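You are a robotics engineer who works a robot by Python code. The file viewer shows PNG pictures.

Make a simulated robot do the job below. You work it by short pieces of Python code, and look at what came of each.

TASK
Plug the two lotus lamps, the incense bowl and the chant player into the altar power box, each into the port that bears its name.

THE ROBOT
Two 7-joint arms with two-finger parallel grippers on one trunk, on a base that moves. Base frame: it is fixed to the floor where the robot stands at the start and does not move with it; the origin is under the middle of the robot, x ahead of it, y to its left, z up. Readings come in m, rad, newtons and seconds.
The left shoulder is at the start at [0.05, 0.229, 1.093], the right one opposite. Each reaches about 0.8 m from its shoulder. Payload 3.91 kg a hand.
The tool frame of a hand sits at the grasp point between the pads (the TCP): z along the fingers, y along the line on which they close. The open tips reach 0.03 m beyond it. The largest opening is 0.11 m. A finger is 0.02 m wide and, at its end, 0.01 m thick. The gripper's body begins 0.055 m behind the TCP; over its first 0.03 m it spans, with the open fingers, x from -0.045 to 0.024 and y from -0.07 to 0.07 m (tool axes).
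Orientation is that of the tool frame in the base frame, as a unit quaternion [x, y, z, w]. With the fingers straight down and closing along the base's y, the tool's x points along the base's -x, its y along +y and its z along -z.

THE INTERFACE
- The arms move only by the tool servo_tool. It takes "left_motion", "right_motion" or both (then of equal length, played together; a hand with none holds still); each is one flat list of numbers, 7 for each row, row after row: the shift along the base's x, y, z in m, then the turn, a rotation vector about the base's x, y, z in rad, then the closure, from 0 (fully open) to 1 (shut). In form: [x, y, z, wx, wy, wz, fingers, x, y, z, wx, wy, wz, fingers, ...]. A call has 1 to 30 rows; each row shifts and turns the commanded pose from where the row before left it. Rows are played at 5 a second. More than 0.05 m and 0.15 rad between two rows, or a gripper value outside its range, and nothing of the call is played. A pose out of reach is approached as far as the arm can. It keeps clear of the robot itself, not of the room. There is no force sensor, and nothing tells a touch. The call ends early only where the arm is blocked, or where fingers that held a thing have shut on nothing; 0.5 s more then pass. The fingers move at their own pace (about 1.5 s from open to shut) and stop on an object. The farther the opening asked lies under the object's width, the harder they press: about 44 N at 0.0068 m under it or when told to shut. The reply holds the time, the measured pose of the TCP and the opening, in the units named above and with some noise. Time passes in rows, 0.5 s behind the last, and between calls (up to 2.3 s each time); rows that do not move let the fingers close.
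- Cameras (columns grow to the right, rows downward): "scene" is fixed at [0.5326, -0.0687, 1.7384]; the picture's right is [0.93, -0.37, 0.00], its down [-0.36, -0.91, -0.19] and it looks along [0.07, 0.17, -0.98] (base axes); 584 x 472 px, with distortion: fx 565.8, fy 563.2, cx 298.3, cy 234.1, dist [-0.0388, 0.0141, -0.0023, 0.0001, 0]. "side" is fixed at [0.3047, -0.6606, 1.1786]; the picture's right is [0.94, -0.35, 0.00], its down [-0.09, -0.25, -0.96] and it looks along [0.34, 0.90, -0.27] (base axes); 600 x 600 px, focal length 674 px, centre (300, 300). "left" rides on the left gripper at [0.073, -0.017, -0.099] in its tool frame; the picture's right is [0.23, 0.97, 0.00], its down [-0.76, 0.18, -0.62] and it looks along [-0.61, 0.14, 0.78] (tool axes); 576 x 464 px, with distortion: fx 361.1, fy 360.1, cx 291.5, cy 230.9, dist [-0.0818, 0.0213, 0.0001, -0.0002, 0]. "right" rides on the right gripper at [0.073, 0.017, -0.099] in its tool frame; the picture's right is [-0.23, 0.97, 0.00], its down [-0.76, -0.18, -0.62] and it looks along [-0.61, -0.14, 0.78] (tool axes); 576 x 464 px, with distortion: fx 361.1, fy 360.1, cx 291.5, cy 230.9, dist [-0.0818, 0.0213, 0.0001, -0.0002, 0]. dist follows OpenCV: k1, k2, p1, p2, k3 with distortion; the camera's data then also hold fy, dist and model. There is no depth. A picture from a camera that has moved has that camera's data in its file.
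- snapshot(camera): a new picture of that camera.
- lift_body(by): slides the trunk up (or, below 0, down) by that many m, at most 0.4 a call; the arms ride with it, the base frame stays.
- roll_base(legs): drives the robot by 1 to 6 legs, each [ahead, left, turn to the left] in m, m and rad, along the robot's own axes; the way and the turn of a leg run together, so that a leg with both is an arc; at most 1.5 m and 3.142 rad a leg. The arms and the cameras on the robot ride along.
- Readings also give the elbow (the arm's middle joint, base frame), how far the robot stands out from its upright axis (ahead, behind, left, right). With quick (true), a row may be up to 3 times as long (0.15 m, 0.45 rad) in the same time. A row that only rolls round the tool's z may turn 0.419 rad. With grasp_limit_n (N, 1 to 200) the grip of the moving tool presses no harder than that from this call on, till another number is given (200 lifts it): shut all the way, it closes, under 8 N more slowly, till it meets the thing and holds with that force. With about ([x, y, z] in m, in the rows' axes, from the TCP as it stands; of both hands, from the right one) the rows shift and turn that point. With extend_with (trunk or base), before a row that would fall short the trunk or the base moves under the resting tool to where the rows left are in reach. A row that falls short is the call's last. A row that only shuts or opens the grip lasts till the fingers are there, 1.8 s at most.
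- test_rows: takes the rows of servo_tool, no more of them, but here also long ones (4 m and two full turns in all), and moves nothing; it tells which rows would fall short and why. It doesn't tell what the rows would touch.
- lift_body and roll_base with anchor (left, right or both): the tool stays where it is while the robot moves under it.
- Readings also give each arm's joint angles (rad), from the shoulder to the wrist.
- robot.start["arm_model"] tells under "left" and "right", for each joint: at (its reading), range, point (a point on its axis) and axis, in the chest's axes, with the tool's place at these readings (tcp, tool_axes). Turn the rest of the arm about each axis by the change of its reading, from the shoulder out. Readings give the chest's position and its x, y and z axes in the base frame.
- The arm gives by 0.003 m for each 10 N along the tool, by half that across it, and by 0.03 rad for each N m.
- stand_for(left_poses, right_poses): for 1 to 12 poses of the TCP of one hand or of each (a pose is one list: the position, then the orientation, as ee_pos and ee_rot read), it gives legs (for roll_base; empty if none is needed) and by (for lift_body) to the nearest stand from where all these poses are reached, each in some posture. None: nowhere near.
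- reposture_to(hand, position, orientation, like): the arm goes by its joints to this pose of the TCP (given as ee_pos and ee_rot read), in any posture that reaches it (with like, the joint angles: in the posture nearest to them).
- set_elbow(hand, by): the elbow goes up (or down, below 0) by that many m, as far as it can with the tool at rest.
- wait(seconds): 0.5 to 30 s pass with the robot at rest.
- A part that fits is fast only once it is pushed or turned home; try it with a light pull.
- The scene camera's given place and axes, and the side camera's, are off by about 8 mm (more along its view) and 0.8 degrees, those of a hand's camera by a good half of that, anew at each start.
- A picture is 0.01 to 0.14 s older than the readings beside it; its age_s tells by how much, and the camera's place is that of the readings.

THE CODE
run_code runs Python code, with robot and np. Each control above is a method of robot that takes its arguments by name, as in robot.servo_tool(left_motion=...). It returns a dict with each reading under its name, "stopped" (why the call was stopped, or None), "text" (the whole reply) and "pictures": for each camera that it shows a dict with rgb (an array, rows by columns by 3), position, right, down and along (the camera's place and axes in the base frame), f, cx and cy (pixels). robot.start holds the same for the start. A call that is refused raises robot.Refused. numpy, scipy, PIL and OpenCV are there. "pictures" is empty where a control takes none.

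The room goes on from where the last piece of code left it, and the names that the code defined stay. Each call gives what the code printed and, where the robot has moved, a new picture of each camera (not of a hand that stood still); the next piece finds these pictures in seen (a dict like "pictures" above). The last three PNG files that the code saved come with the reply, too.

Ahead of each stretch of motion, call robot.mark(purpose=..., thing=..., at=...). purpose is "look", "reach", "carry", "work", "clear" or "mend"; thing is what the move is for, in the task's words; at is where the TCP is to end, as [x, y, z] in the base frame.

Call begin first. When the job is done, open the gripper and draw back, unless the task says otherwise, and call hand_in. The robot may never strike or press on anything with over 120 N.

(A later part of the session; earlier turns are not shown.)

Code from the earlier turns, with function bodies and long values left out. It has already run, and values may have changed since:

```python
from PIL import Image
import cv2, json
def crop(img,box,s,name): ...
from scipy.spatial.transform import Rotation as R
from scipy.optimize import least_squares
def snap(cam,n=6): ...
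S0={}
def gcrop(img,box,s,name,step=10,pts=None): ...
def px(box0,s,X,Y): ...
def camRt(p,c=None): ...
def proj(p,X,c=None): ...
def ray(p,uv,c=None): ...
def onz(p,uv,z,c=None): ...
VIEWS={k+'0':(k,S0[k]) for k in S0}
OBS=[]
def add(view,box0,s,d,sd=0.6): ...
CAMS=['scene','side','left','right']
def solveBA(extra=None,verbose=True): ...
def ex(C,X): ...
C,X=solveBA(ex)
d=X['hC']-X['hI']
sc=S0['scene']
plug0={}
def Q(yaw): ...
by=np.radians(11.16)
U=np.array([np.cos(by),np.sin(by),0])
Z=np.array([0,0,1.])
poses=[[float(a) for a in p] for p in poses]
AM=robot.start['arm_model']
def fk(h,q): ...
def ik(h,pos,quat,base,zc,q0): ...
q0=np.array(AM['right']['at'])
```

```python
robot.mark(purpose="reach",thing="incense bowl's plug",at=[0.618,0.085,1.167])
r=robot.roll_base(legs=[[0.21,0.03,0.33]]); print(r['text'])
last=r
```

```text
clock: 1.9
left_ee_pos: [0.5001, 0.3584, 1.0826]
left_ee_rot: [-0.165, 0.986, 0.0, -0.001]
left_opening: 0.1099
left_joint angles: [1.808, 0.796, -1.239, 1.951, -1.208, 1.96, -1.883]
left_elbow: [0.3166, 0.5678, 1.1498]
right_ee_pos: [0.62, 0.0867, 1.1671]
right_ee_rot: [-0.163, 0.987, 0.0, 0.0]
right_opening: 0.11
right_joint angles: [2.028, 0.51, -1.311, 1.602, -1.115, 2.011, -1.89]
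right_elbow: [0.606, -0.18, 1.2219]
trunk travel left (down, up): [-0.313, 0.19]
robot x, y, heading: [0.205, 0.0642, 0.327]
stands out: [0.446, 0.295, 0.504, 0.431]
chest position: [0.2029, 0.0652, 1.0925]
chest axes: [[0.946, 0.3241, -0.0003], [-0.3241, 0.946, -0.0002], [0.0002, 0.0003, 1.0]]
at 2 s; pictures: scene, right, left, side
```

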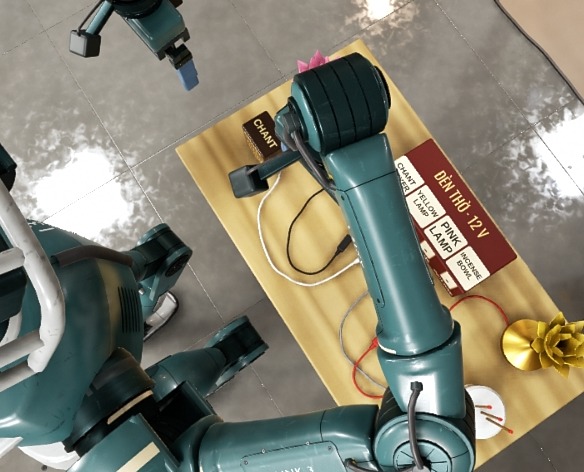

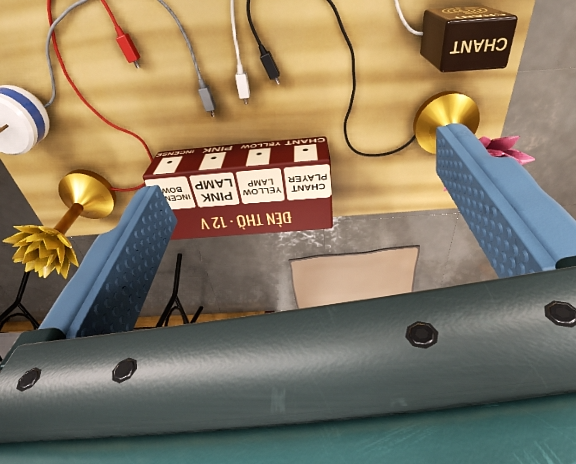

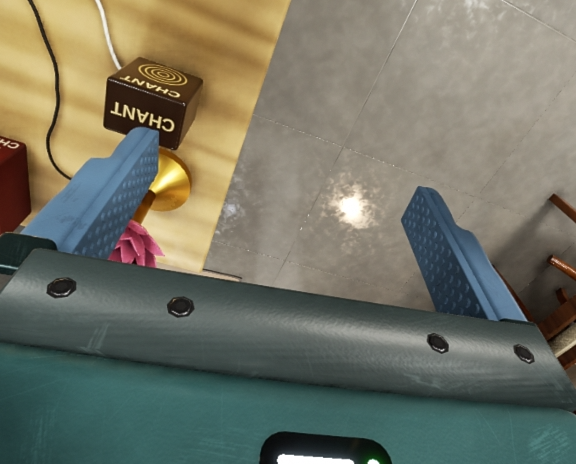

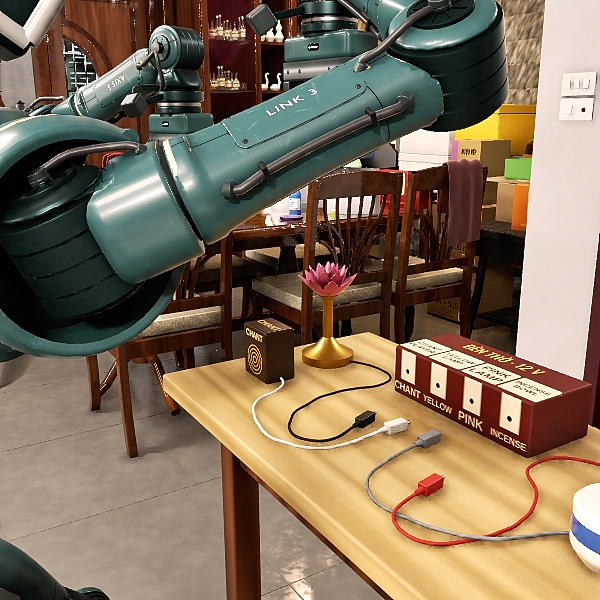

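```python
p1,_=snap('right'); VIEWS['r1']=('right',p1)
gcrop(p1['rgb'],(100,20,350,240),5,'a.png',pts=[proj(p1,X[n],C['right']) for n in X])
gcrop(p1['rgb'],(100,20,350,240),5,'b.png')
gcrop(p1['rgb'],(380,0,560,140),5,'c.png')
print(last['right_ee_pos'],last['right_ee_rot'],p1['position'],p1['right'],p1['down'],p1['along'])
```

```text
[0.62, 0.0867, 1.1671] [-0.163, 0.987, 0.0, 0.0] [0.5448 0.0783 1.2635] [-9.84278981e-02  9.95144097e-01 -4.18721371e-04] [0.77845929 0.0772581  0.6229224 ] [ 0.6199299   0.06098698 -0.78228352]
at 2 s; pictures: a.png, b.png, c.png
```

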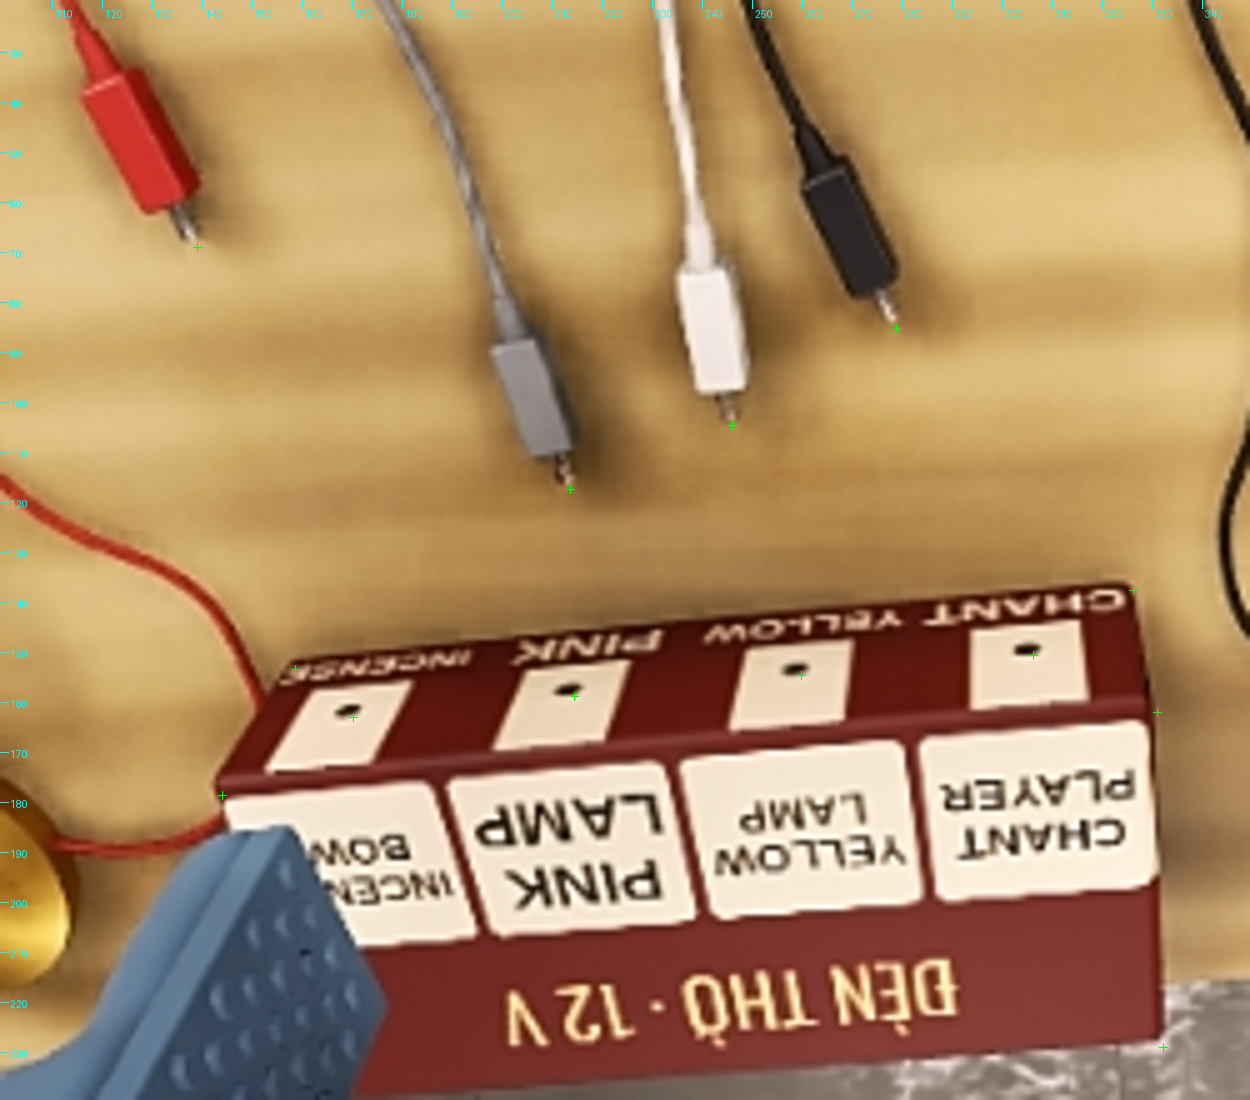

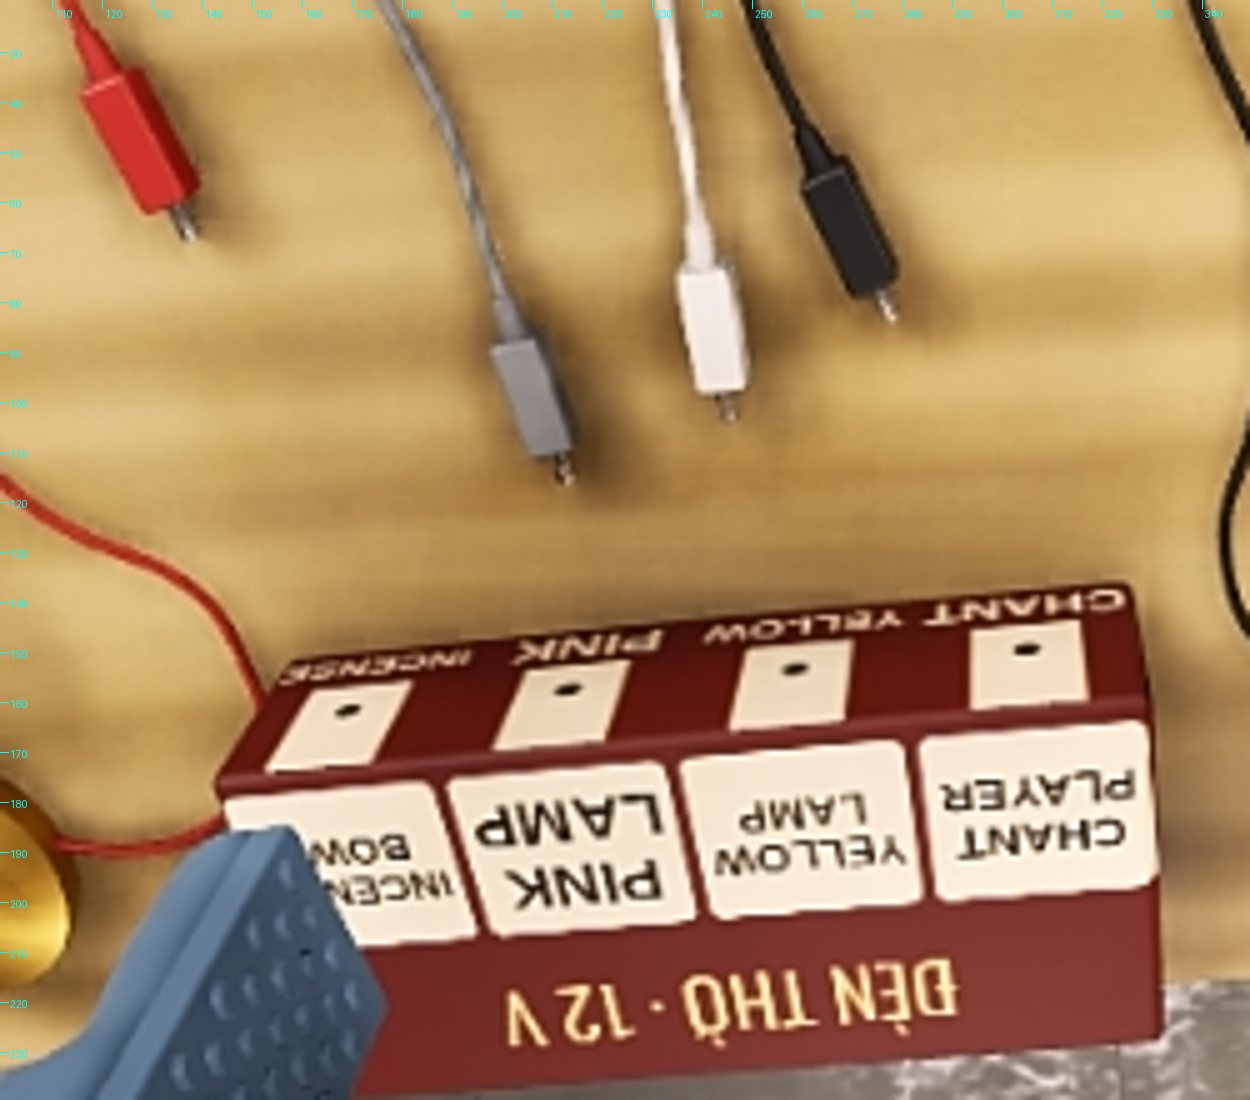

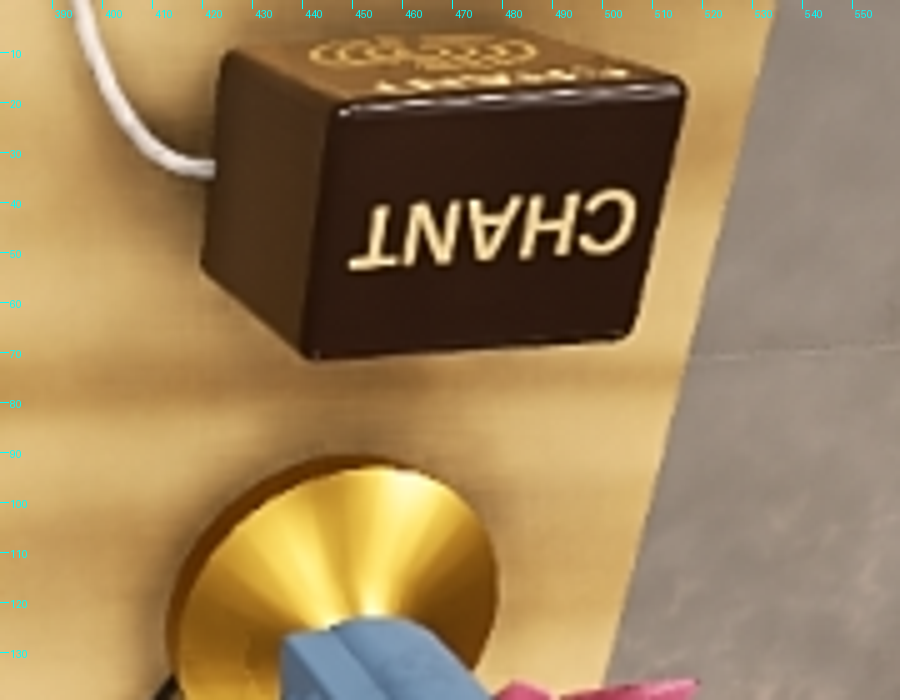

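```python
add('r1',(100,20),5,dict(hI=(348,710.5),hP=(568,690),hY=(795,669),hC=(1027,650)),.4)
add('r1',(100,20),5,dict(tR=(192,238),tG=(567,484),tW=(731,420),tK=(893,322),fbI=(289,660),fbC=(1130,581),ftC=(1151,707),btC=(1164,1039),ftI=(215,788)),.8)
add('r1',(380,0),5,dict(c1=(686,86),c2=(337,110),c3=(308,360),c4=(633,339),c5=(226,50),c6=(201,267),sp=(424,51)),.8)
C,X=solveBA(ex,False); print({n:X[n].round(4) for n in ['hC','hY','hP','hI','tG','fbI','T1']},C['right'].round(4))
for n,(a,b) in dict(K=((826,175),(874,291)),W=((701,270),(721,392)),G=((513,343),(549,455)),R=((103,88),(164,208))).items():
    A=onz(p1,px((100,20),5,*a),.811,C['right']);B=onz(p1,px((100,20),5,*b),.811,C['right'])
    yaw=np.arctan2(*(B-A)[1::-1]); plug0[n]=((A+B)/2,yaw); print(n,((A+B)/2).round(4),np.linalg.norm(B-A).round(4),np.degrees(yaw).round(1))
from scipy.interpolate import PchipInterpolator
cmd=dict(p=np.array(last['right_ee_pos']),R=R.from_quat(last['right_ee_rot']),g=0.0)
LOG=[]
def RQ(yaw): return R.from_quat(Q(yaw))
def dirv(y): return np.array([np.cos(y),np.sin(y),0])
def send(ps,Rs,gs,**kw):
    global last
    rows=[];p,Rr=cmd['p'],cmd['R']
    for a,b,g in zip(ps,Rs,gs):
        rows+=[*(a-p),*(b*Rr.inv()).as_rotvec(),g]; p,Rr=a,b
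    r=robot.servo_tool(right_motion=[float(v) for v in rows],**kw)
    cmd.update(p=np.array(p),R=Rr,g=gs[-1]); last=r; LOG.append((dict(cmd),r))
    print('stopped',r['stopped'],'| cmd',cmd['p'].round(4),'meas',r['right_ee_pos'],'rot err',(R.from_quat(r['right_ee_rot'])*Rr.inv()).as_rotvec().round(4),'open',r['right_opening'],'elbow',r['right_elbow'],'t',r['clock'])
    if r['stopped']: print(r['text'])
    return r
def path(way,Rt=None,g=None,n=8,start=None,gspan=(0,1),rspan=(0,1)):
    # smooth Bezier from the commanded pose through control points, eased in and out
    st=start or cmd
    P_=np.array([st['p']]+[np.array(w,float) for w in way]); Rt=st['R'] if Rt is None else Rt; g=st['g'] if g is None else g
    from math import comb
    tt=np.linspace(0,1,400);k=len(P_)-1
    B=sum(comb(k,i)*(tt**i*(1-tt)**(k-i))[:,None]*P_[i] for i in range(k+1))
    L=np.r_[0,np.cumsum(np.linalg.norm(np.diff(B,axis=0),axis=1))]+tt*1e-9
    s=np.arange(1,n+1)/n; s=.7*(3*s**2-2*s**3)+.3*s
    ps=[np.array([np.interp(a*L[-1],L,B[:,j]) for j in range(3)]) for a in s]
    w=(Rt*st['R'].inv()).as_rotvec(); sp=lambda a,q: float(np.clip((a-q[0])/(q[1]-q[0]),0,1))
    return ps,[R.from_rotvec(w*sp(a,rspan))*st['R'] for a in s],[st['g']+(g-st['g'])*sp(a,gspan) for a in s]
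def go(*a,kw={},**k): return send(*path(*a,**k),**kw)
c,yaw=plug0['G']; tgt=c-0.002*dirv(yaw); tgt[2]=0.872
robot.mark(purpose="reach",thing="incense bowl's plug",at=[float(tgt[0]),float(tgt[1]),0.829])
go([tgt+[0,0,.12],tgt],RQ(yaw),1-.042/.11,n=12,gspan=(0,.8),rspan=(0,.8));
```

```text
{'hC': array([0.751 , 0.112 , 0.8384]), 'hY': array([0.7624, 0.0534, 0.8384]), 'hP': array([ 0.7741, -0.0051,  0.8384]), 'hI': array([ 0.7855, -0.0634,  0.8384]), 'tG': array([ 0.7313, -0.0101,  0.8059]), 'fbI': array([ 0.7926, -0.0913,  0.8005]), 'T1': array([0.4505, 0.3271, 0.7994])} [-0.0013  0.0008  0.0057 -0.0032 -0.0052 -0.0028]
K [0.6613 0.0597 0.811 ] 0.0285 27.1
W [0.6875 0.0273 0.811 ] 0.0297 10.5
G [ 0.7083 -0.0173  0.811 ] 0.0289 15.9
R [ 0.656  -0.1084  0.811 ] 0.0278 21.6
stopped None | cmd [ 0.7063 -0.0178  0.872 ] meas [0.7054, -0.0203, 0.8712] rot err [0.0017 0.0023 0.0013] open 0.0424 elbow [0.5931, -0.2935, 1.1079] t 4.8
at 5 s; pictures: scene, right, side
```

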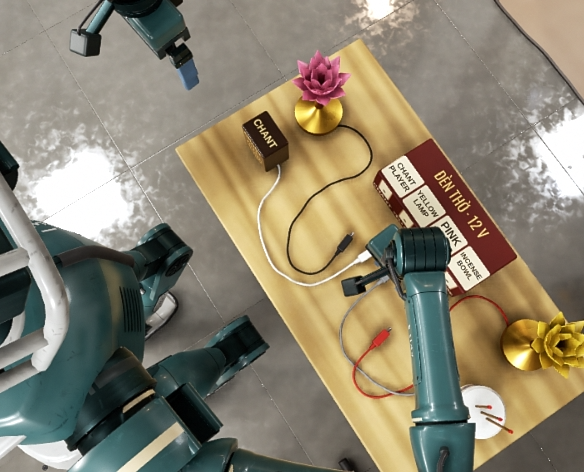

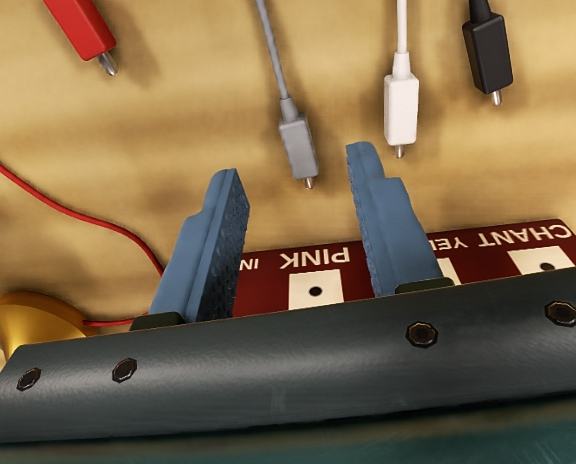

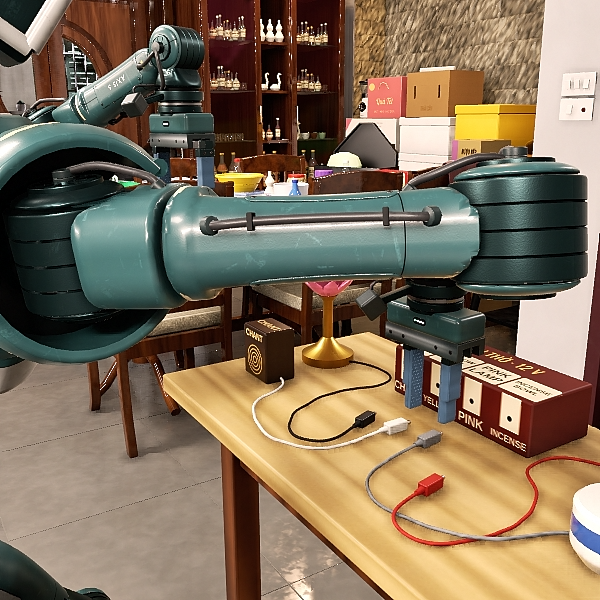

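```python
a_=np.arcsin(.2289); pit=np.arcsin(.624)
MC=np.array([[-np.sin(a_),np.cos(a_),0],[-np.cos(pit)*np.cos(a_),-np.cos(pit)*np.sin(a_),-np.sin(pit)],[-np.sin(pit)*np.cos(a_),-np.sin(pit)*np.sin(a_),np.cos(pit)]]).T
MT=np.array([.073,.0172,-.099])
def toolpose(p):
    Rm,t=camRt(p); Rt=Rm@MC.T; return t-Rt@MT,R.from_matrix(Rt)
def fkpose(r):
    A=np.array(r['chest axes']).T; p,Rm,_=fk('right',r['right_joint angles']); return A@p+r['chest position'],R.from_matrix(A@Rm)
p2,_=snap('right'); VIEWS['r2']=('right',p2); s2,_=snap('side')
F0=R.from_quat([0,1,0,0]).inv()
for p,r in ((S0['right'],robot.start),(p1,r),(p2,last)):
    t,Rt=toolpose(p); t2,R2=fkpose(r); print(t.round(4),r['right_ee_pos'],t2.round(4),(Rt*F0).as_rotvec().round(4),(R.from_quat(r['right_ee_rot'])*F0).as_rotvec().round(4),(R2*F0).as_rotvec().round(4))
print(last['text']); print(last['pictures'].keys(), last['pictures']['right']['position'] if last['pictures'] else '',seen['right']['position'],p2['position'])
gcrop(p2['rgb'],(190,80,440,320),5,'a.png')
gcrop(p2['rgb'],(376,0,576,290),4,'b.png')
gcrop(s2['rgb'],(340,325,600,510),5,'c.png')
```

```text
[ 0.401  -0.1144  1.1657] [0.4001, -0.1148, 1.1668] [ 0.401  -0.1158  1.167 ] [0.0027 0.0003 0.0002] [ 0.     0.002 -0.002] [ 0.0001 -0.0008 -0.0021]
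[0.6193 0.0856 1.1644] [0.62, 0.0867, 1.1671] [0.6192 0.0861 1.1665] [-3.000e-04  1.400e-03  3.295e-01] [0.     0.     0.3273] [-0.     -0.0006  0.328 ]
[ 0.7076 -0.0194  0.8712] [0.7054, -0.0203, 0.8712] [ 0.7055 -0.0191  0.8707] [0.0014 0.0038 0.2782] [0.002 0.002 0.279] [0.0005 0.0037 0.2762]
clock: 4.8
left_ee_pos: [0.4996, 0.3574, 1.0831]
left_ee_rot: [-0.165, 0.986, 0.0, -0.001]
left_opening: 0.1099
left_joint angles: [1.819, 0.791, -1.236, 1.941, -1.199, 1.969, -1.883]
left_elbow: [0.3196, 0.5662, 1.1525]
right_ee_pos: [0.7054, -0.0203, 0.8712]
right_ee_rot: [-0.139, 0.99, 0.001, -0.001]
right_opening: 0.0424
right_joint angles: [1.702, 0.923, -1.824, 1.848, -1.531, 1.408, -2.176]
right_elbow: [0.5931, -0.2935, 1.1079]
right joints allow a turn about the tool's z of: [5.061, -0.698]
trunk travel left (down, up): [-0.313, 0.19]
robot x, y, heading: [0.2, 0.0631, 0.33]
stands out: [0.496, 0.295, 0.503, 0.532]
chest position: [0.2033, 0.0649, 1.0874]
chest axes: [[0.9459, 0.3244, 0.0002], [-0.3244, 0.9459, 0.0], [-0.0002, -0.0001, 1.0]]
dict_keys([])  [ 0.6331 -0.023   0.9705] [ 0.6331 -0.023   0.9705]
at 5 s; pictures: a.png, b.png, c.png
```

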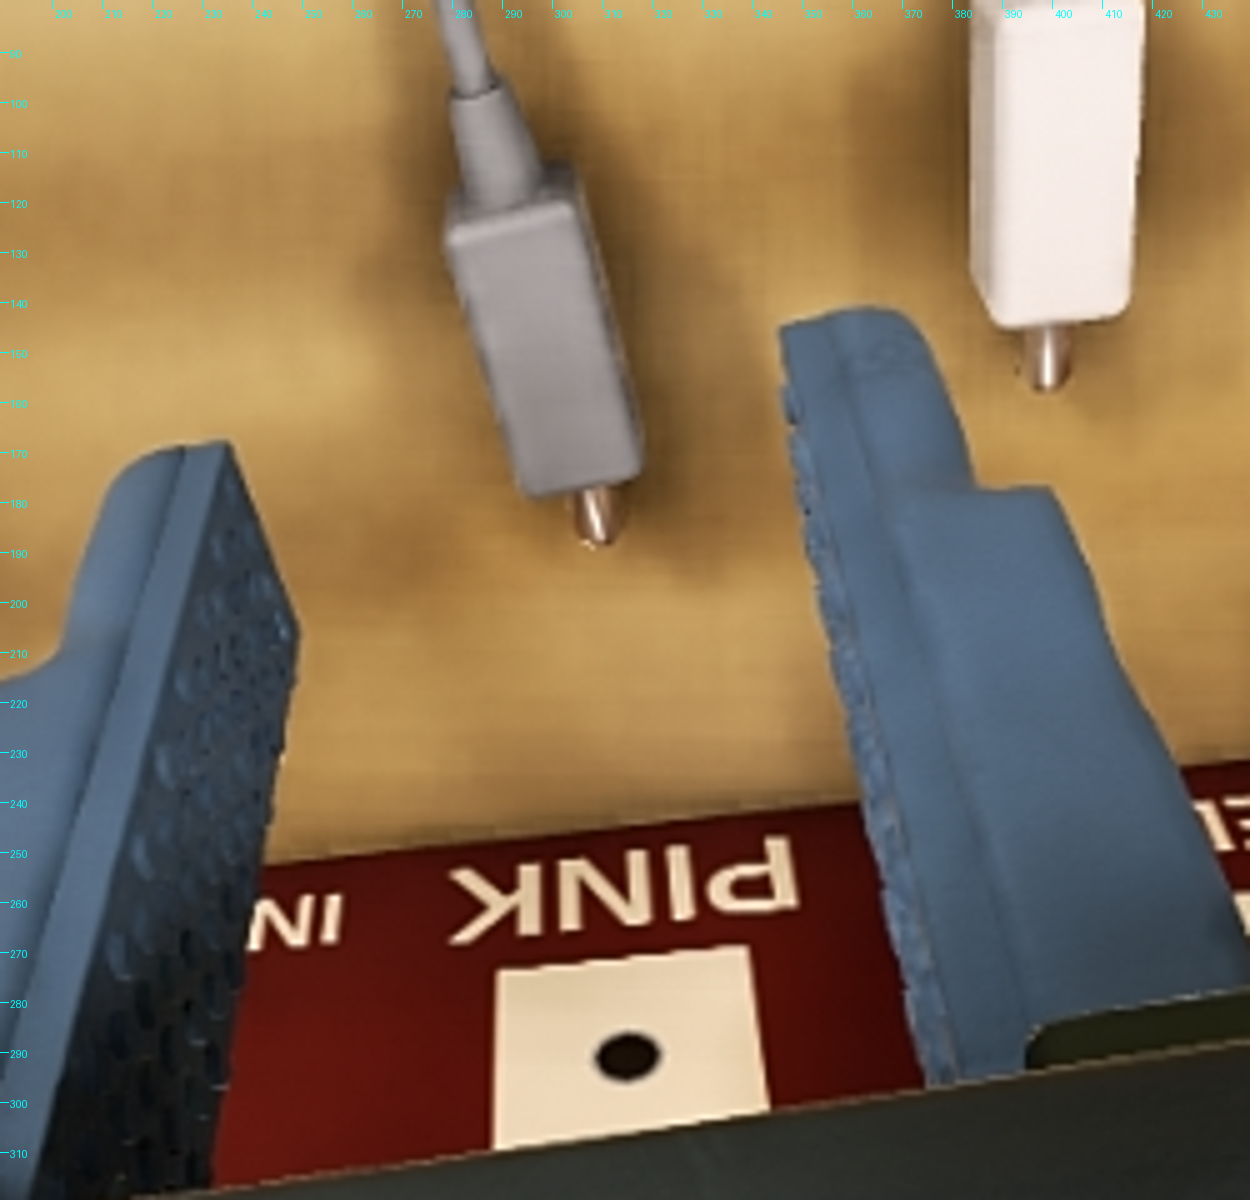

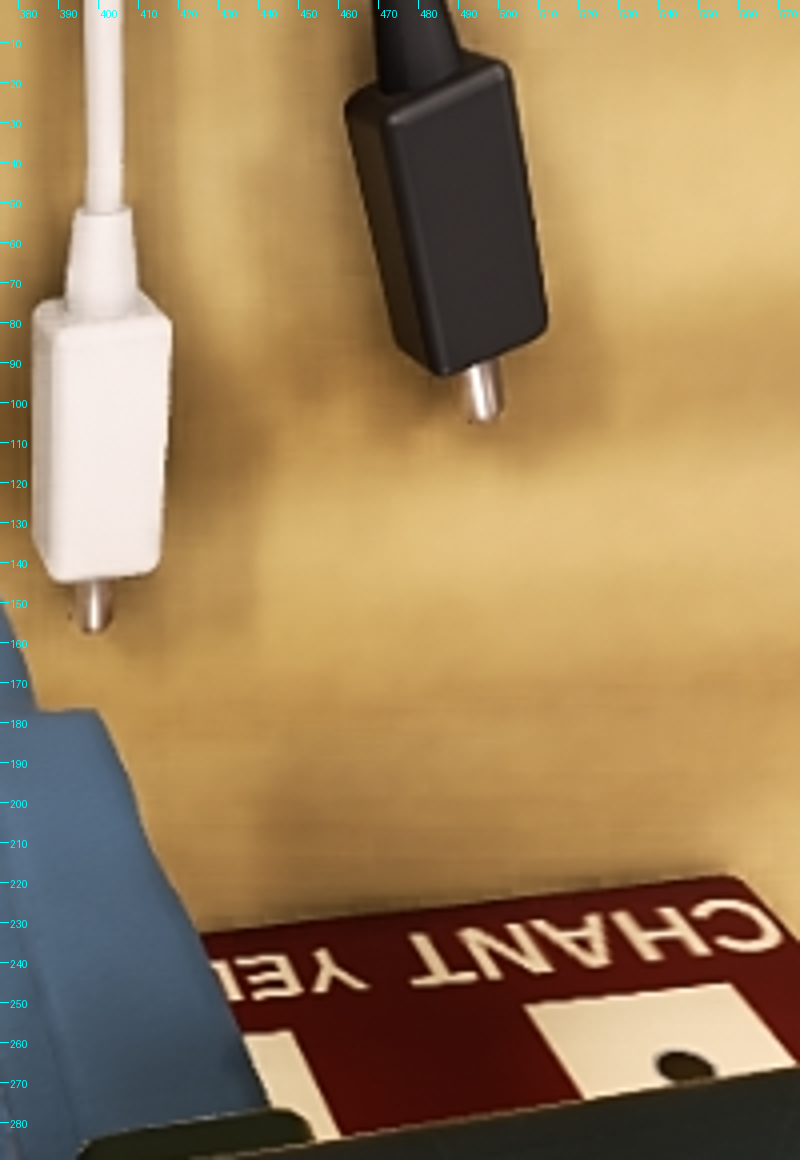

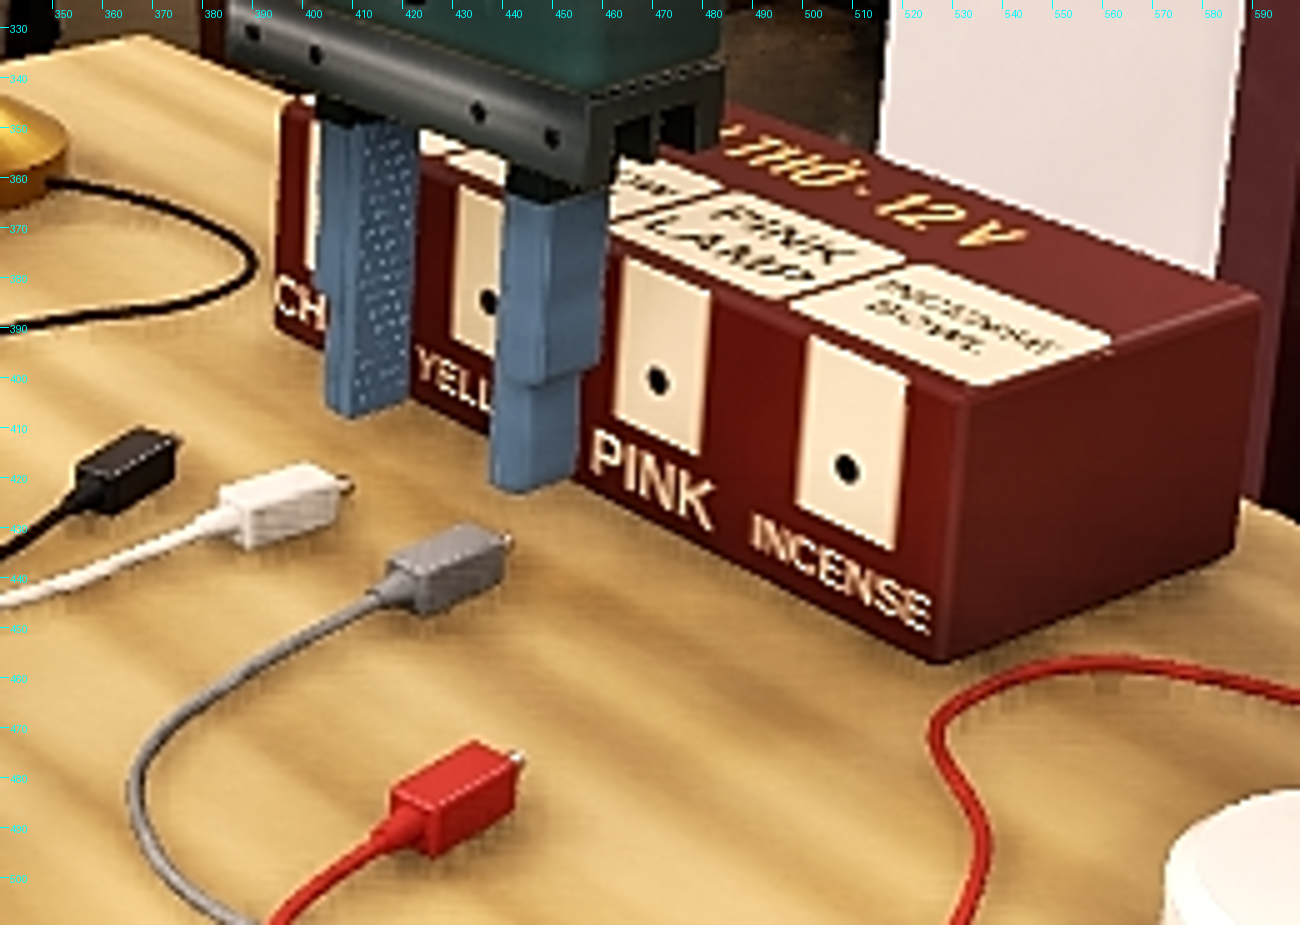

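```python
def tile(items,name,cols=None):
    ims=[]
    for it in items:
        gcrop(it[0],it[1],it[2],'/tmp/t.jpg' if False else '/tmp/t.bmp',pts=it[3] if len(it)>3 else None); ims.append(Image.open('/tmp/t.bmp').copy())
    cols=cols or len(ims); w=max(i.width for i in ims);h=max(i.height for i in ims)
    o=Image.new('RGB',(w*cols,h*((len(ims)+cols-1)//cols)))
    for k,i in enumerate(ims): o.paste(i,(k%cols*w,k//cols*h))
    o.save(name)
tile([(S0['right']['rgb'],(130,170,190,230),10),(S0['right']['rgb'],(420,115,480,175),10)],'a.png')
tile([(p2['rgb'],(30,0,130,100),8)],'b.png')
tile([(s2['rgb'],(345,400,385,435),15),(s2['rgb'],(377,408,417,443),15),(s2['rgb'],(410,420,450,455),15),(s2['rgb'],(410,467,450,502),15)],'c.png',2)
```

```text
at 5 s; pictures: a.png, b.png, c.png
```

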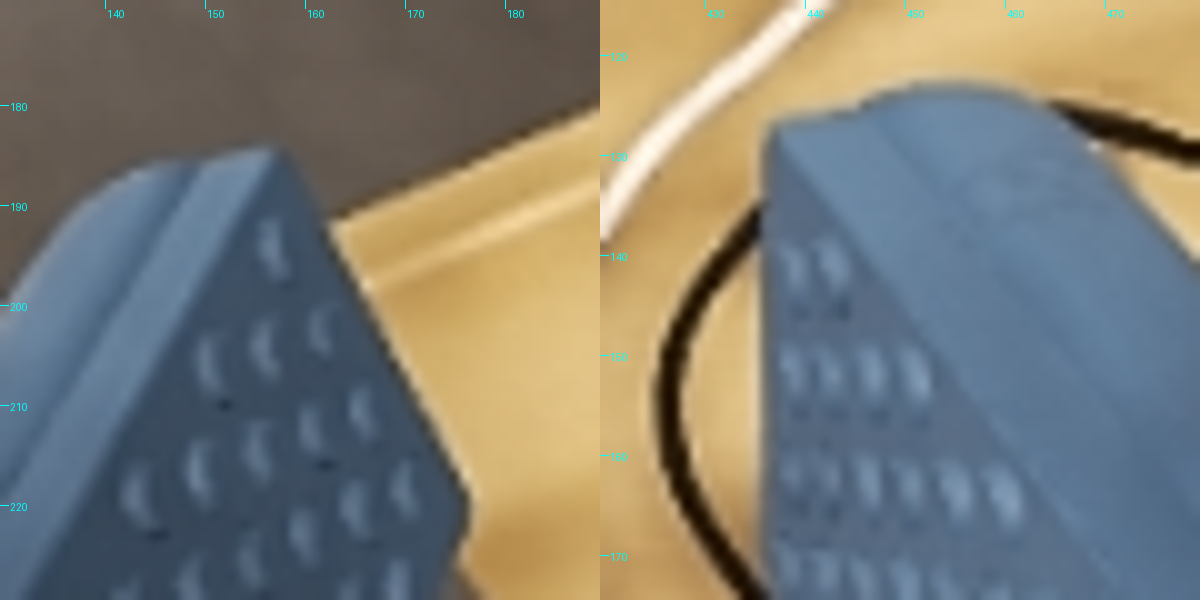

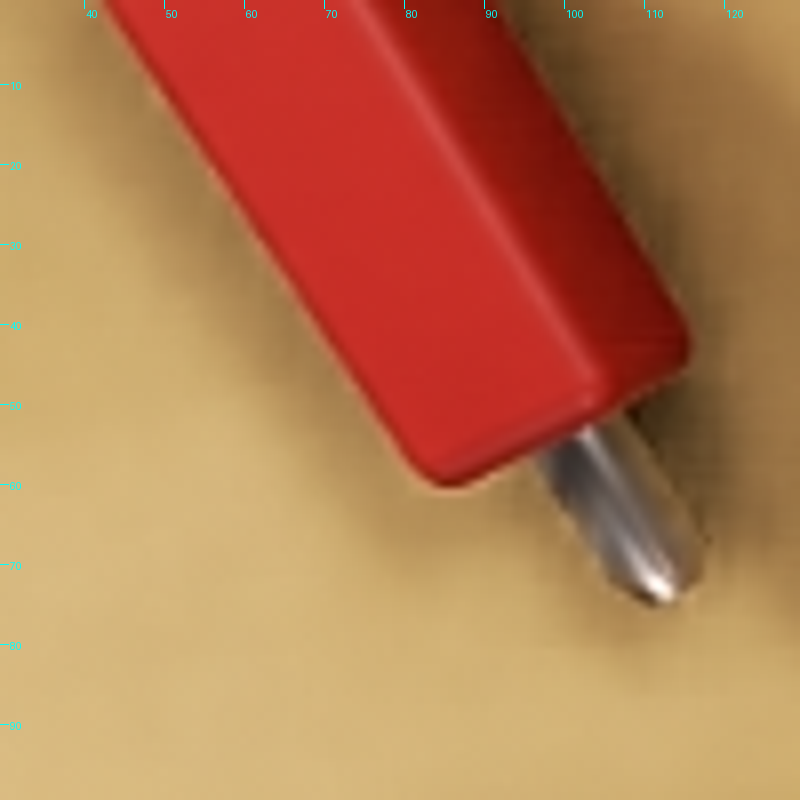

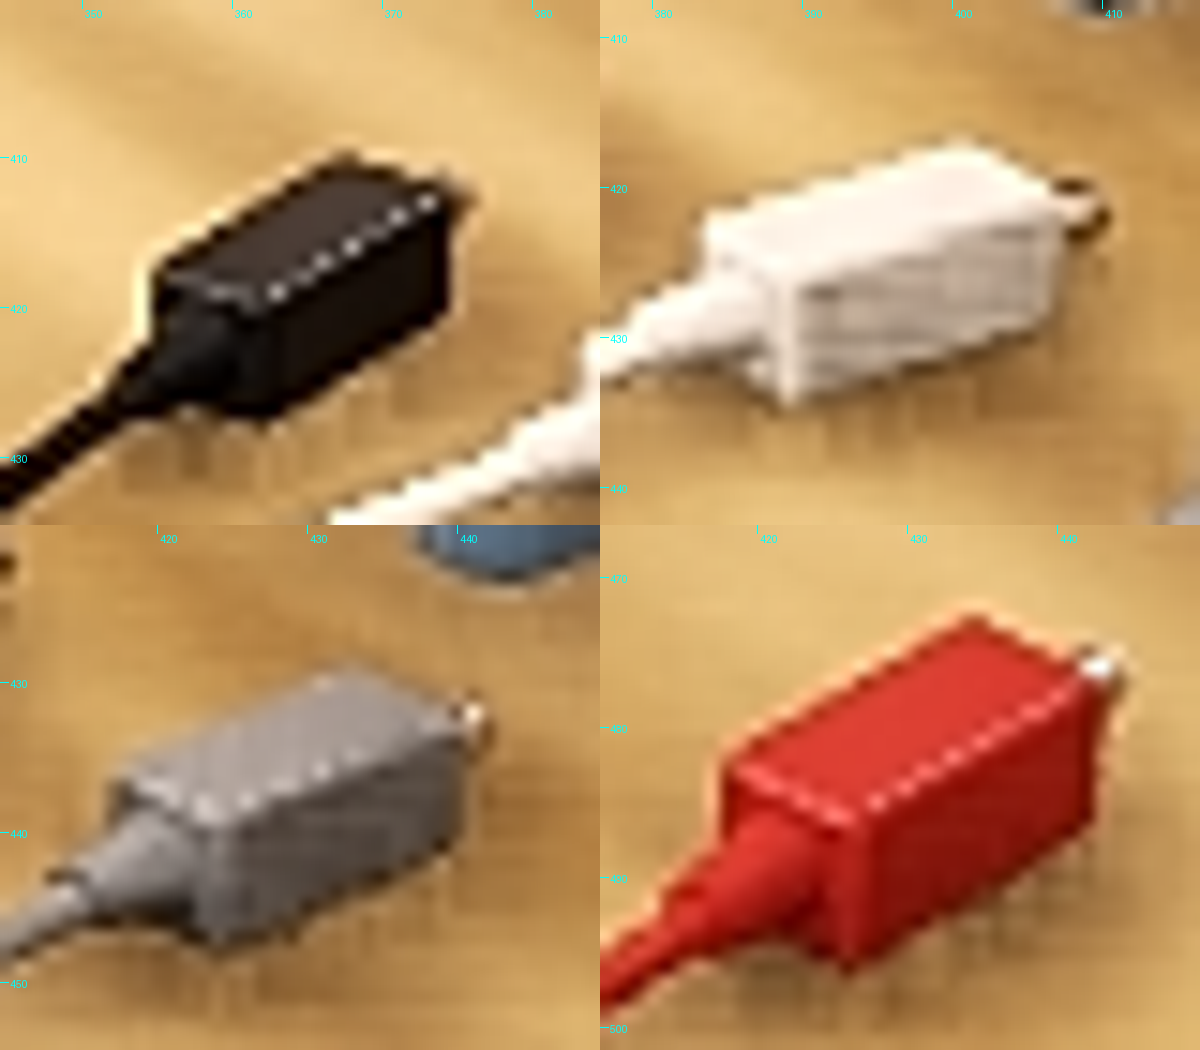

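```python
from scipy.ndimage import map_coordinates
from scipy.spatial import ConvexHull
from PIL import ImageDraw
def fused(p,r):
    t1,R1=toolpose(p); t2,R2=fkpose(r); t3,R3=np.array(r['right_ee_pos']),R.from_quat(r['right_ee_rot'])
    return (t1+t2+t3)/3, R.concatenate([R1,R2,R3]).mean()
TP={'right0':fused(S0['right'],robot.start),'r1':fused(p1,r),'r2':fused(p2,last)}
VIEWS['s2']=('side',s2)
PAR={};PRI={}
def setp(n,v,sd=None,mu=None):
    PAR[n]=np.array(v,float).ravel()
    if sd is not None: PRI[n]=(PAR[n].copy() if mu is None else np.array(mu,float),np.array(sd,float))
for c_ in CAMS: setp('c_'+c_,C[c_],(1 if c_ in('scene','side') else .55)*np.array([.005,.005,.008,.008,.008,.008]),np.zeros(6))
TSD=[.0007]*3+[.0012]*3
for v in TP: setp('t_'+v,np.zeros(6),TSD)
setp('box',[*((X['hY']+X['hP'])/2),by]); setp('plate',[.06,.0135,.013,.026],[.0005,.003,.003,.003]); setp('zt',[.8])
setp('dim',[.03,.014,.014,.0012,.0095],[.002,.002,.002,.0005,.002]); setp('fin',[.01,0,.03],[.0005,.0005,.0005])
for n in plug0: setp('p_'+n,[*plug0[n][0][:2],plug0[n][1]])
FREE=[n for n in X if n[0] not in 'ht']
for n in FREE: setp('x_'+n,X[n])
def tool(P,v):
    t,Rr=TP[v]; d=P['t_'+v]; return t+d[:3],cv2.Rodrigues(d[3:])[0]@Rr.as_matrix()
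def cam(P,v):
    k,p=VIEWS[v]; p=dict(p)
    if k=='right':
        t,Rt=tool(P,v); p['position']=t+Rt@MT; p['right'],p['down'],p['along']=(Rt@MC).T
    Rm,t=camRt(p,P['c_'+k]); p['position']=t; p['right'],p['down'],p['along']=Rm.T
    return p
PORT=dict(C=1.5,Y=.5,P=-.5,I=-1.5)
def hole(P,n):
    b=P['box']; return b[:3]+dirv(b[3]+np.pi/2)*PORT[n]*P['plate'][0]
def plate(P,n):
    h=hole(P,n); v=dirv(P['box'][3]+np.pi/2); _,w,b,t=P['plate']; return np.array([h-w*v-b*Z,h+w*v-b*Z,h+w*v+t*Z,h-w*v+t*Z])
FLIP=np.diag([-1.,1,-1])
def plugpose(P,n):
    if isinstance(n,tuple):  # (grasp id, tool view)
        t,Rt=tool(P,n[1]); g=P['g_'+n[0]]; return t+Rt@g[:3],Rt@FLIP@cv2.Rodrigues(g[3:])[0]
    a=P['p_'+n]
    if len(a)==6: return a[:3],cv2.Rodrigues(a[3:])[0]
    return np.array([a[0],a[1],P['zt'][0]+P['dim'][2]/2]),cv2.Rodrigues(np.array([0,0,a[2]]))[0]
SG=np.array([[a,b,c_] for a in(-1,1) for b in(-1,1) for c_ in(-1,1)])
def plugc(P,n,inner=True):
    t,Rm=plugpose(P,n); d=P['dim']; return t+(SG*(d[:3]/2-d[3]*inner))@Rm.T
def tip(P,n):
    t,Rm=plugpose(P,n); return t+Rm[:,0]*(P['dim'][0]/2+P['dim'][4])
def point(P,n):
    if isinstance(n,tuple):
        if n[0]=='tip': return tip(P,n[1])
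        _,v,op,sx,sy=n; t,Rt=tool(P,v); f=P['fin']; return t+Rt@np.array([sx*f[0],sy*(op/2+f[1]),f[2]])
    if n[0]=='h': return hole(P,n[1])
    if n[0]=='t': return tip(P,n[1])
    return P['x_'+n]
add('r2',(190,80),5,dict(hP=(628,1056)),.2); add('r2',(376,0),4,dict(hC=(686,1067)),.4)
add('r2',(190,80),5,dict(tG=(602,532)),1.5); add('r2',(376,0),4,dict(tW=(94,624),tK=(485,415)),1.5); add('r2',(30,0),8,dict(tR=(668,585)),1.5)
add('right0',(130,170),10,{('f','right0',.11,1,-1):(280,145),('f','right0',.11,-1,-1):(475,505)},.4)
add('right0',(420,115),10,{('f','right0',.11,1,1):(166,124)},.4)
add('r2',(190,80),5,{('f','r2',.0424,1,-1):(230,440),('f','r2',.0424,-1,-1):(301,632),('f','r2',.0424,1,1):(777,326)},.4)
add('s2',(340,325),5,{('f','r2',.0424,1,1):(352,419),('f','r2',.0424,-1,1):(408,399),('f','r2',.0424,1,-1):(489,483)},.5)
EDG={}
def objpts(P,o): return plate(P,o[1]) if o[0]=='plate' else plugc(P,o[1])
def edge_res(P,p,o,E):
    W=objpts(P,o); uv=proj(p,W); a=uv[E['i']];b=uv[E['j']]; d=b-a; nn=np.stack([d[:,1],-d[:,0]],1)/np.linalg.norm(d,axis=1)[:,None]
    m=proj(p,W[E['i']]*(1-E['s'][:,None])+W[E['j']]*E['s'][:,None])
    off=0 if o[0]=='plate' else P['dim'][3]*p['f']/((W.mean(0)-p['position'])@p['along'])
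    return np.sum((E['uv']-m)*nn,1)-off
EXTRA=[]
def resid(P,keys=None):
    cs={v:cam(P,v) for v in VIEWS}; r=[]
    for v,n,uv,sd in OBS: r.append((proj(cs[v],point(P,n))-uv)/sd)
    for (v,o),E in EDG.items(): r.append(edge_res(P,cs[v],o,E)/E['sd'])
    for n,(mu,sd) in PRI.items(): r.append((P[n]-mu)/sd)
    r.append([(P['x_'+n][2]-P['zt'][0])/.0015 for n in ['T1','T2','c5','c6','c7','fbI','fbC']])
    for e in EXTRA: r.append(e(P))
    return np.concatenate(r)
def solve(keys=None):
    global COV
    keys=keys or list(PAR); ix=np.cumsum([0]+[len(PAR[k]) for k in keys])
    def un(x):
        P=dict(PAR); P.update({k:x[ix[i]:ix[i+1]] for i,k in enumerate(keys)}); return P
    s=least_squares(lambda x:resid(un(x)),np.concatenate([PAR[k] for k in keys]),x_scale=.002,loss='soft_l1',max_nfev=12)
    PAR.update(un(s.x.copy())); COV=(keys,ix,np.linalg.pinv(s.jac.T@s.jac)); print('cost',round(2*s.cost,1),len(s.fun))
def sdof(fn):
    keys,ix,cov=COV; f0=np.atleast_1d(fn(PAR)); J=[]
    for k in keys:
        for j in range(len(PAR[k])):
            P=dict(PAR); P[k]=PAR[k].copy(); P[k][j]+=1e-6; J.append((np.atleast_1d(fn(P))-f0)/1e-6)
    J=np.array(J).T; return f0.round(4),np.sqrt(np.diag(J@cov@J.T)).round(4)
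solve()
for k in PAR:
    if k[0]!='x': print(k,*sdof(lambda P:P[k]))
```

```text
cost 4566.8 259
c_scene [-0.0015 -0.0008 -0.0007  0.0017 -0.003   0.0026] [0.0044 0.0044 0.006  0.0054 0.0049 0.0054]
c_side [-0.0002 -0.0002  0.017   0.0046  0.0032  0.0069] [0.004  0.0041 0.0076 0.0042 0.0046 0.0056]
c_left [-0.0035 -0.0001  0.0002  0.0011 -0.0009  0.0017] [0.0047 0.0025 0.0037 0.0043 0.0044 0.0045]
c_right [ 0.0037  0.0089 -0.0497 -0.0001  0.0057 -0.0036] [0.0039 0.0072 0.0194 0.0044 0.0087 0.0061]
t_right0 [-0.0075 -0.0151 -0.0108 -0.0082  0.0061 -0.0072] [0.0136 0.0126 0.0205 0.0173 0.0136 0.0155]
t_r1 [-0.0013  0.0487  0.0542  0.0168 -0.0002  0.011 ] [0.0021 0.016  0.0226 0.0603 0.0012 0.025 ]
t_r2 [-0.0011 -0.0096 -0.0074 -0.0013  0.0003 -0.    ] [0.0017 0.0067 0.0119 0.0022 0.0013 0.0012]
box [0.7684 0.0228 0.8367 0.1948] [0.0035 0.0049 0.005  0.0063]
plate [0.0594 0.0135 0.013  0.026 ] [0.0005 0.003  0.003  0.003 ]
zt [0.7987] [0.0052]
dim [0.0282 0.014  0.0137 0.0012 0.0052] [0.0032 0.002  0.0017 0.0005 0.0073]
fin [0.013  0.0096 0.0252] [0.0014 0.0049 0.0114]
p_K [0.6601 0.0605 0.4725] [0.0086 0.0061 0.0001]
p_W [0.6866 0.0294 0.1841] [0.0083 0.0056 0.0001]
p_G [ 0.7091 -0.0145  0.2778] [0.0077 0.0056 0.0001]
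p_R [ 0.648  -0.1088  0.3777] [0.0088 0.0066 0.0001]
at 5 s; pictures: none, as the robot has not moved
```

```python
TP['r1']=(np.array([.6195,.0861,1.166]),R.from_rotvec([-.0001,.0003,.3283])*F0.inv())
for v in TP: PAR['t_'+v]=np.zeros(6)
for c_ in CAMS: PAR['c_'+c_]=C[c_].copy()
for k in('dim','fin'): PAR[k]=PRI[k][0].copy()
for n in plug0: setp('p_'+n,[*plug0[n][0][:2],plug0[n][1]],[.02,.02,.05])
solve()
def find_edges(v,o,rng=2.,sd=.35,skip=None,only=None,span=(.15,.85),thr=6):
    P=PAR;p=cam(P,v); img=VIEWS[v][1]['flt']; W=objpts(P,o); uv=proj(p,W); hv=ConvexHull(uv).vertices
    off=0 if o[0]=='plate' else P['dim'][3]*p['f']/((W.mean(0)-p['position'])@p['along'])
    I=[];J=[];S=[];UV=[];SD=[]
    if o[0]=='plug':
        t,Rm=plugpose(P,o[1]); L=P['dim'][0]/2; sc_=p['f']/((t-p['position'])@p['along'])
        ax1=proj(p,t+np.outer(np.linspace(L,L+.009,8),Rm[:,0])); ax2=proj(p,t-np.outer(np.linspace(L,L+.02,12),Rm[:,0]))
    for i,j in zip(hv,np.roll(hv,-1)):
        d=uv[j]-uv[i]; ln=np.linalg.norm(d)
        if ln<4 or (only and (i,j) not in only and (j,i) not in only): continue
        nn=np.array([d[1],-d[0]])/ln; k=int(np.clip(ln*.7,3,12))
        for s in np.linspace(*span,k):
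            m=proj(p,W[i]*(1-s)+W[j]*s)+nn*off
            if not(3<m[0]<img.shape[1]-4 and 3<m[1]<img.shape[0]-4): continue
            if skip and skip(m): continue
            if o[0]=='plug' and (np.linalg.norm(ax1-m,axis=1).min()<.003*sc_+.5 or np.linalg.norm(ax2-m,axis=1).min()<.0042*sc_+.5): continue
            ts=np.arange(-rng-1,rng+1.01,.1); pts=m+ts[:,None]*nn
            pr=np.mean([[map_coordinates(img[...,c_],[pts[:,1]+e*d[1]/ln,pts[:,0]+e*d[0]/ln],order=1) for c_ in range(3)] for e in(-.66,0,.66)],0)
            g=np.linalg.norm(pr[:,10:]-pr[:,:-10],axis=0); tg=ts[5:-5]; a=np.argmax(g*(abs(tg)<=rng))
            if g[a]<thr or abs(tg[a])>=rng-.05: continue
            w=np.clip(g-.5*g[a],0,None)*(abs(tg-tg[a])<1.3); I.append(i);J.append(j);S.append(s);UV.append(m+nn*(w@tg/w.sum())); SD.append(sd*np.sqrt(k/2))
    if I: EDG[(v,o)]=dict(i=np.array(I),j=np.array(J),s=np.array(S),uv=np.array(UV),sd=np.array(SD))
def bluemask(v,grow=3):
    im=VIEWS[v][1]['flt']; m=(im[...,2]>im[...,0]*1.25+4)&(im[...,1]>im[...,0]*1.1)
    if VIEWS[v][0]=='right':
        yy,xx=np.mgrid[:im.shape[0],:im.shape[1]]; m|=yy>(347-xx*.137)
    m=cv2.dilate(m.astype(np.uint8),np.ones((2*grow+1,)*2,np.uint8))
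    return lambda q: m[int(round(q[1])),int(round(q[0]))]>0
sets={'scene0':('CYPI','KWGR'),'side0':('CYPI','KWGR'),'right0':('YPI','WGR'),'r1':('CYPI','KWGR'),'r2':('CYP','KWGR')}
for it,rng in enumerate((3,2,1.5)):
    for v,(a,b) in sets.items():
        sk=bluemask(v)
        for n in a: find_edges(v,('plate',n),rng*(1.5 if v=='r2' else 1),.25,sk)
        for n in b: find_edges(v,('plug',n),min(rng,2)*(1.5 if v=='r2' else 1),.4,sk)
    solve()
for k in PAR:
    if k[0]!='x': print(k,*sdof(lambda P:P[k]))
def overlay(v,box,s,objs=(),name=None,pts=(),edges=True):
    p=cam(PAR,v); im=Image.fromarray(VIEWS[v][1]['rgb']).crop(box); im=im.resize((im.width*s,im.height*s),Image.BICUBIC); d=ImageDraw.Draw(im)
    T=lambda q:((q[0]-box[0]+.5)*s,(q[1]-box[1]+.5)*s); an=np.linspace(0,2*np.pi,25)
    for o in objs:
        if o[0]=='plate':
            q=proj(p,plate(PAR,o[1])); d.line([T(a) for a in q]+[T(q[0])],fill=(0,255,0))
            q=proj(p,hole(PAR,o[1])+.0033*(np.outer(np.cos(an),Z)+np.outer(np.sin(an),dirv(PAR['box'][3]+np.pi/2)))); d.line([T(a) for a in q],fill=(0,255,0))
        else:
            q=proj(p,plugc(PAR,o[1],False))
            for i in range(8):
                for j in range(i):
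                    if np.sum(SG[i]!=SG[j])==1: d.line([T(q[i]),T(q[j])],fill=(0,255,255))
            t,Rm=plugpose(PAR,o[1])
            for e in (0,PAR['dim'][4]):
                q=proj(p,t+Rm[:,0]*(PAR['dim'][0]/2+e)+.00275*(np.outer(np.cos(an),Rm[:,1])+np.outer(np.sin(an),Rm[:,2]))); d.line([T(a) for a in q],fill=(0,255,255))
        if edges and (v,o) in EDG:
            for q in EDG[(v,o)]['uv']: x,y=T(q); d.ellipse([x-1,y-1,x+1,y+1],fill=(255,0,255))
    for w in pts: x,y=T(proj(p,w)); d.line([(x-5,y),(x+5,y)],fill=(0,255,0)); d.line([(x,y-5),(x,y+5)],fill=(0,255,0))
    if name: im.save(name)
    return im
ALL=[('plate',n) for n in 'CYPI']+[('plug',n) for n in 'KWGR']
overlay('r2',(260,0,576,320),4,ALL,'a.png'); overlay('side0',(345,335,535,505),7,ALL,'b.png');
```

```text
cost 259.8 271
cost 323.2 1455
cost 227.0 1523
cost 197.6 1526
c_scene [-0.0099  0.0031 -0.0112  0.0072  0.0045 -0.0034] [0.0039 0.0039 0.002  0.004  0.0041 0.0021]
c_side [-0.0009 -0.0037  0.0051  0.0052  0.0012  0.0044] [0.0019 0.0018 0.0019 0.0017 0.0021 0.0024]
c_left [ 0.0002 -0.0003 -0.0036  0.0009  0.0011 -0.0001] [0.0018 0.0017 0.0024 0.0036 0.0035 0.0034]
c_right [-0.0002 -0.0017  0.0031 -0.0096 -0.0058 -0.0063] [0.0003 0.0004 0.0006 0.002  0.0017 0.0014]
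t_right0 [ 0.0004  0.0002 -0.0004  0.0002 -0.0001 -0.0004] [0.0007 0.0006 0.0007 0.0011 0.0011 0.001 ]
t_r1 [-0.0003 -0.      0.0002 -0.0004 -0.0004  0.0002] [0.0006 0.0005 0.0006 0.0011 0.0012 0.001 ]
t_r2 [ 0.0001 -0.0001  0.0001 -0.0001  0.0001  0.    ] [0.0006 0.0006 0.0006 0.0011 0.0011 0.0009]
box [0.7702 0.0243 0.8386 0.1969] [0.0008 0.0006 0.0009 0.0019]
plate [0.06   0.0144 0.0146 0.0292] [0.0001 0.0001 0.0002 0.0002]
zt [0.7996] [0.0009]
dim [0.0291 0.0123 0.0122 0.0006 0.0093] [0.0003 0.0002 0.0003 0.0003 0.0003]
fin [0.0096 0.0005 0.03  ] [0.0001 0.0001 0.0005]
p_K [0.6619 0.0594 0.5338] [0.0007 0.0006 0.0092]
p_W [0.6885 0.0275 0.1974] [0.0007 0.0006 0.0083]
p_G [ 0.7092 -0.0175  0.2907] [0.0007 0.0006 0.0088]
p_R [ 0.6565 -0.1094  0.4025] [0.0007 0.0006 0.0105]
at 5 s; pictures: a.png, b.png
```

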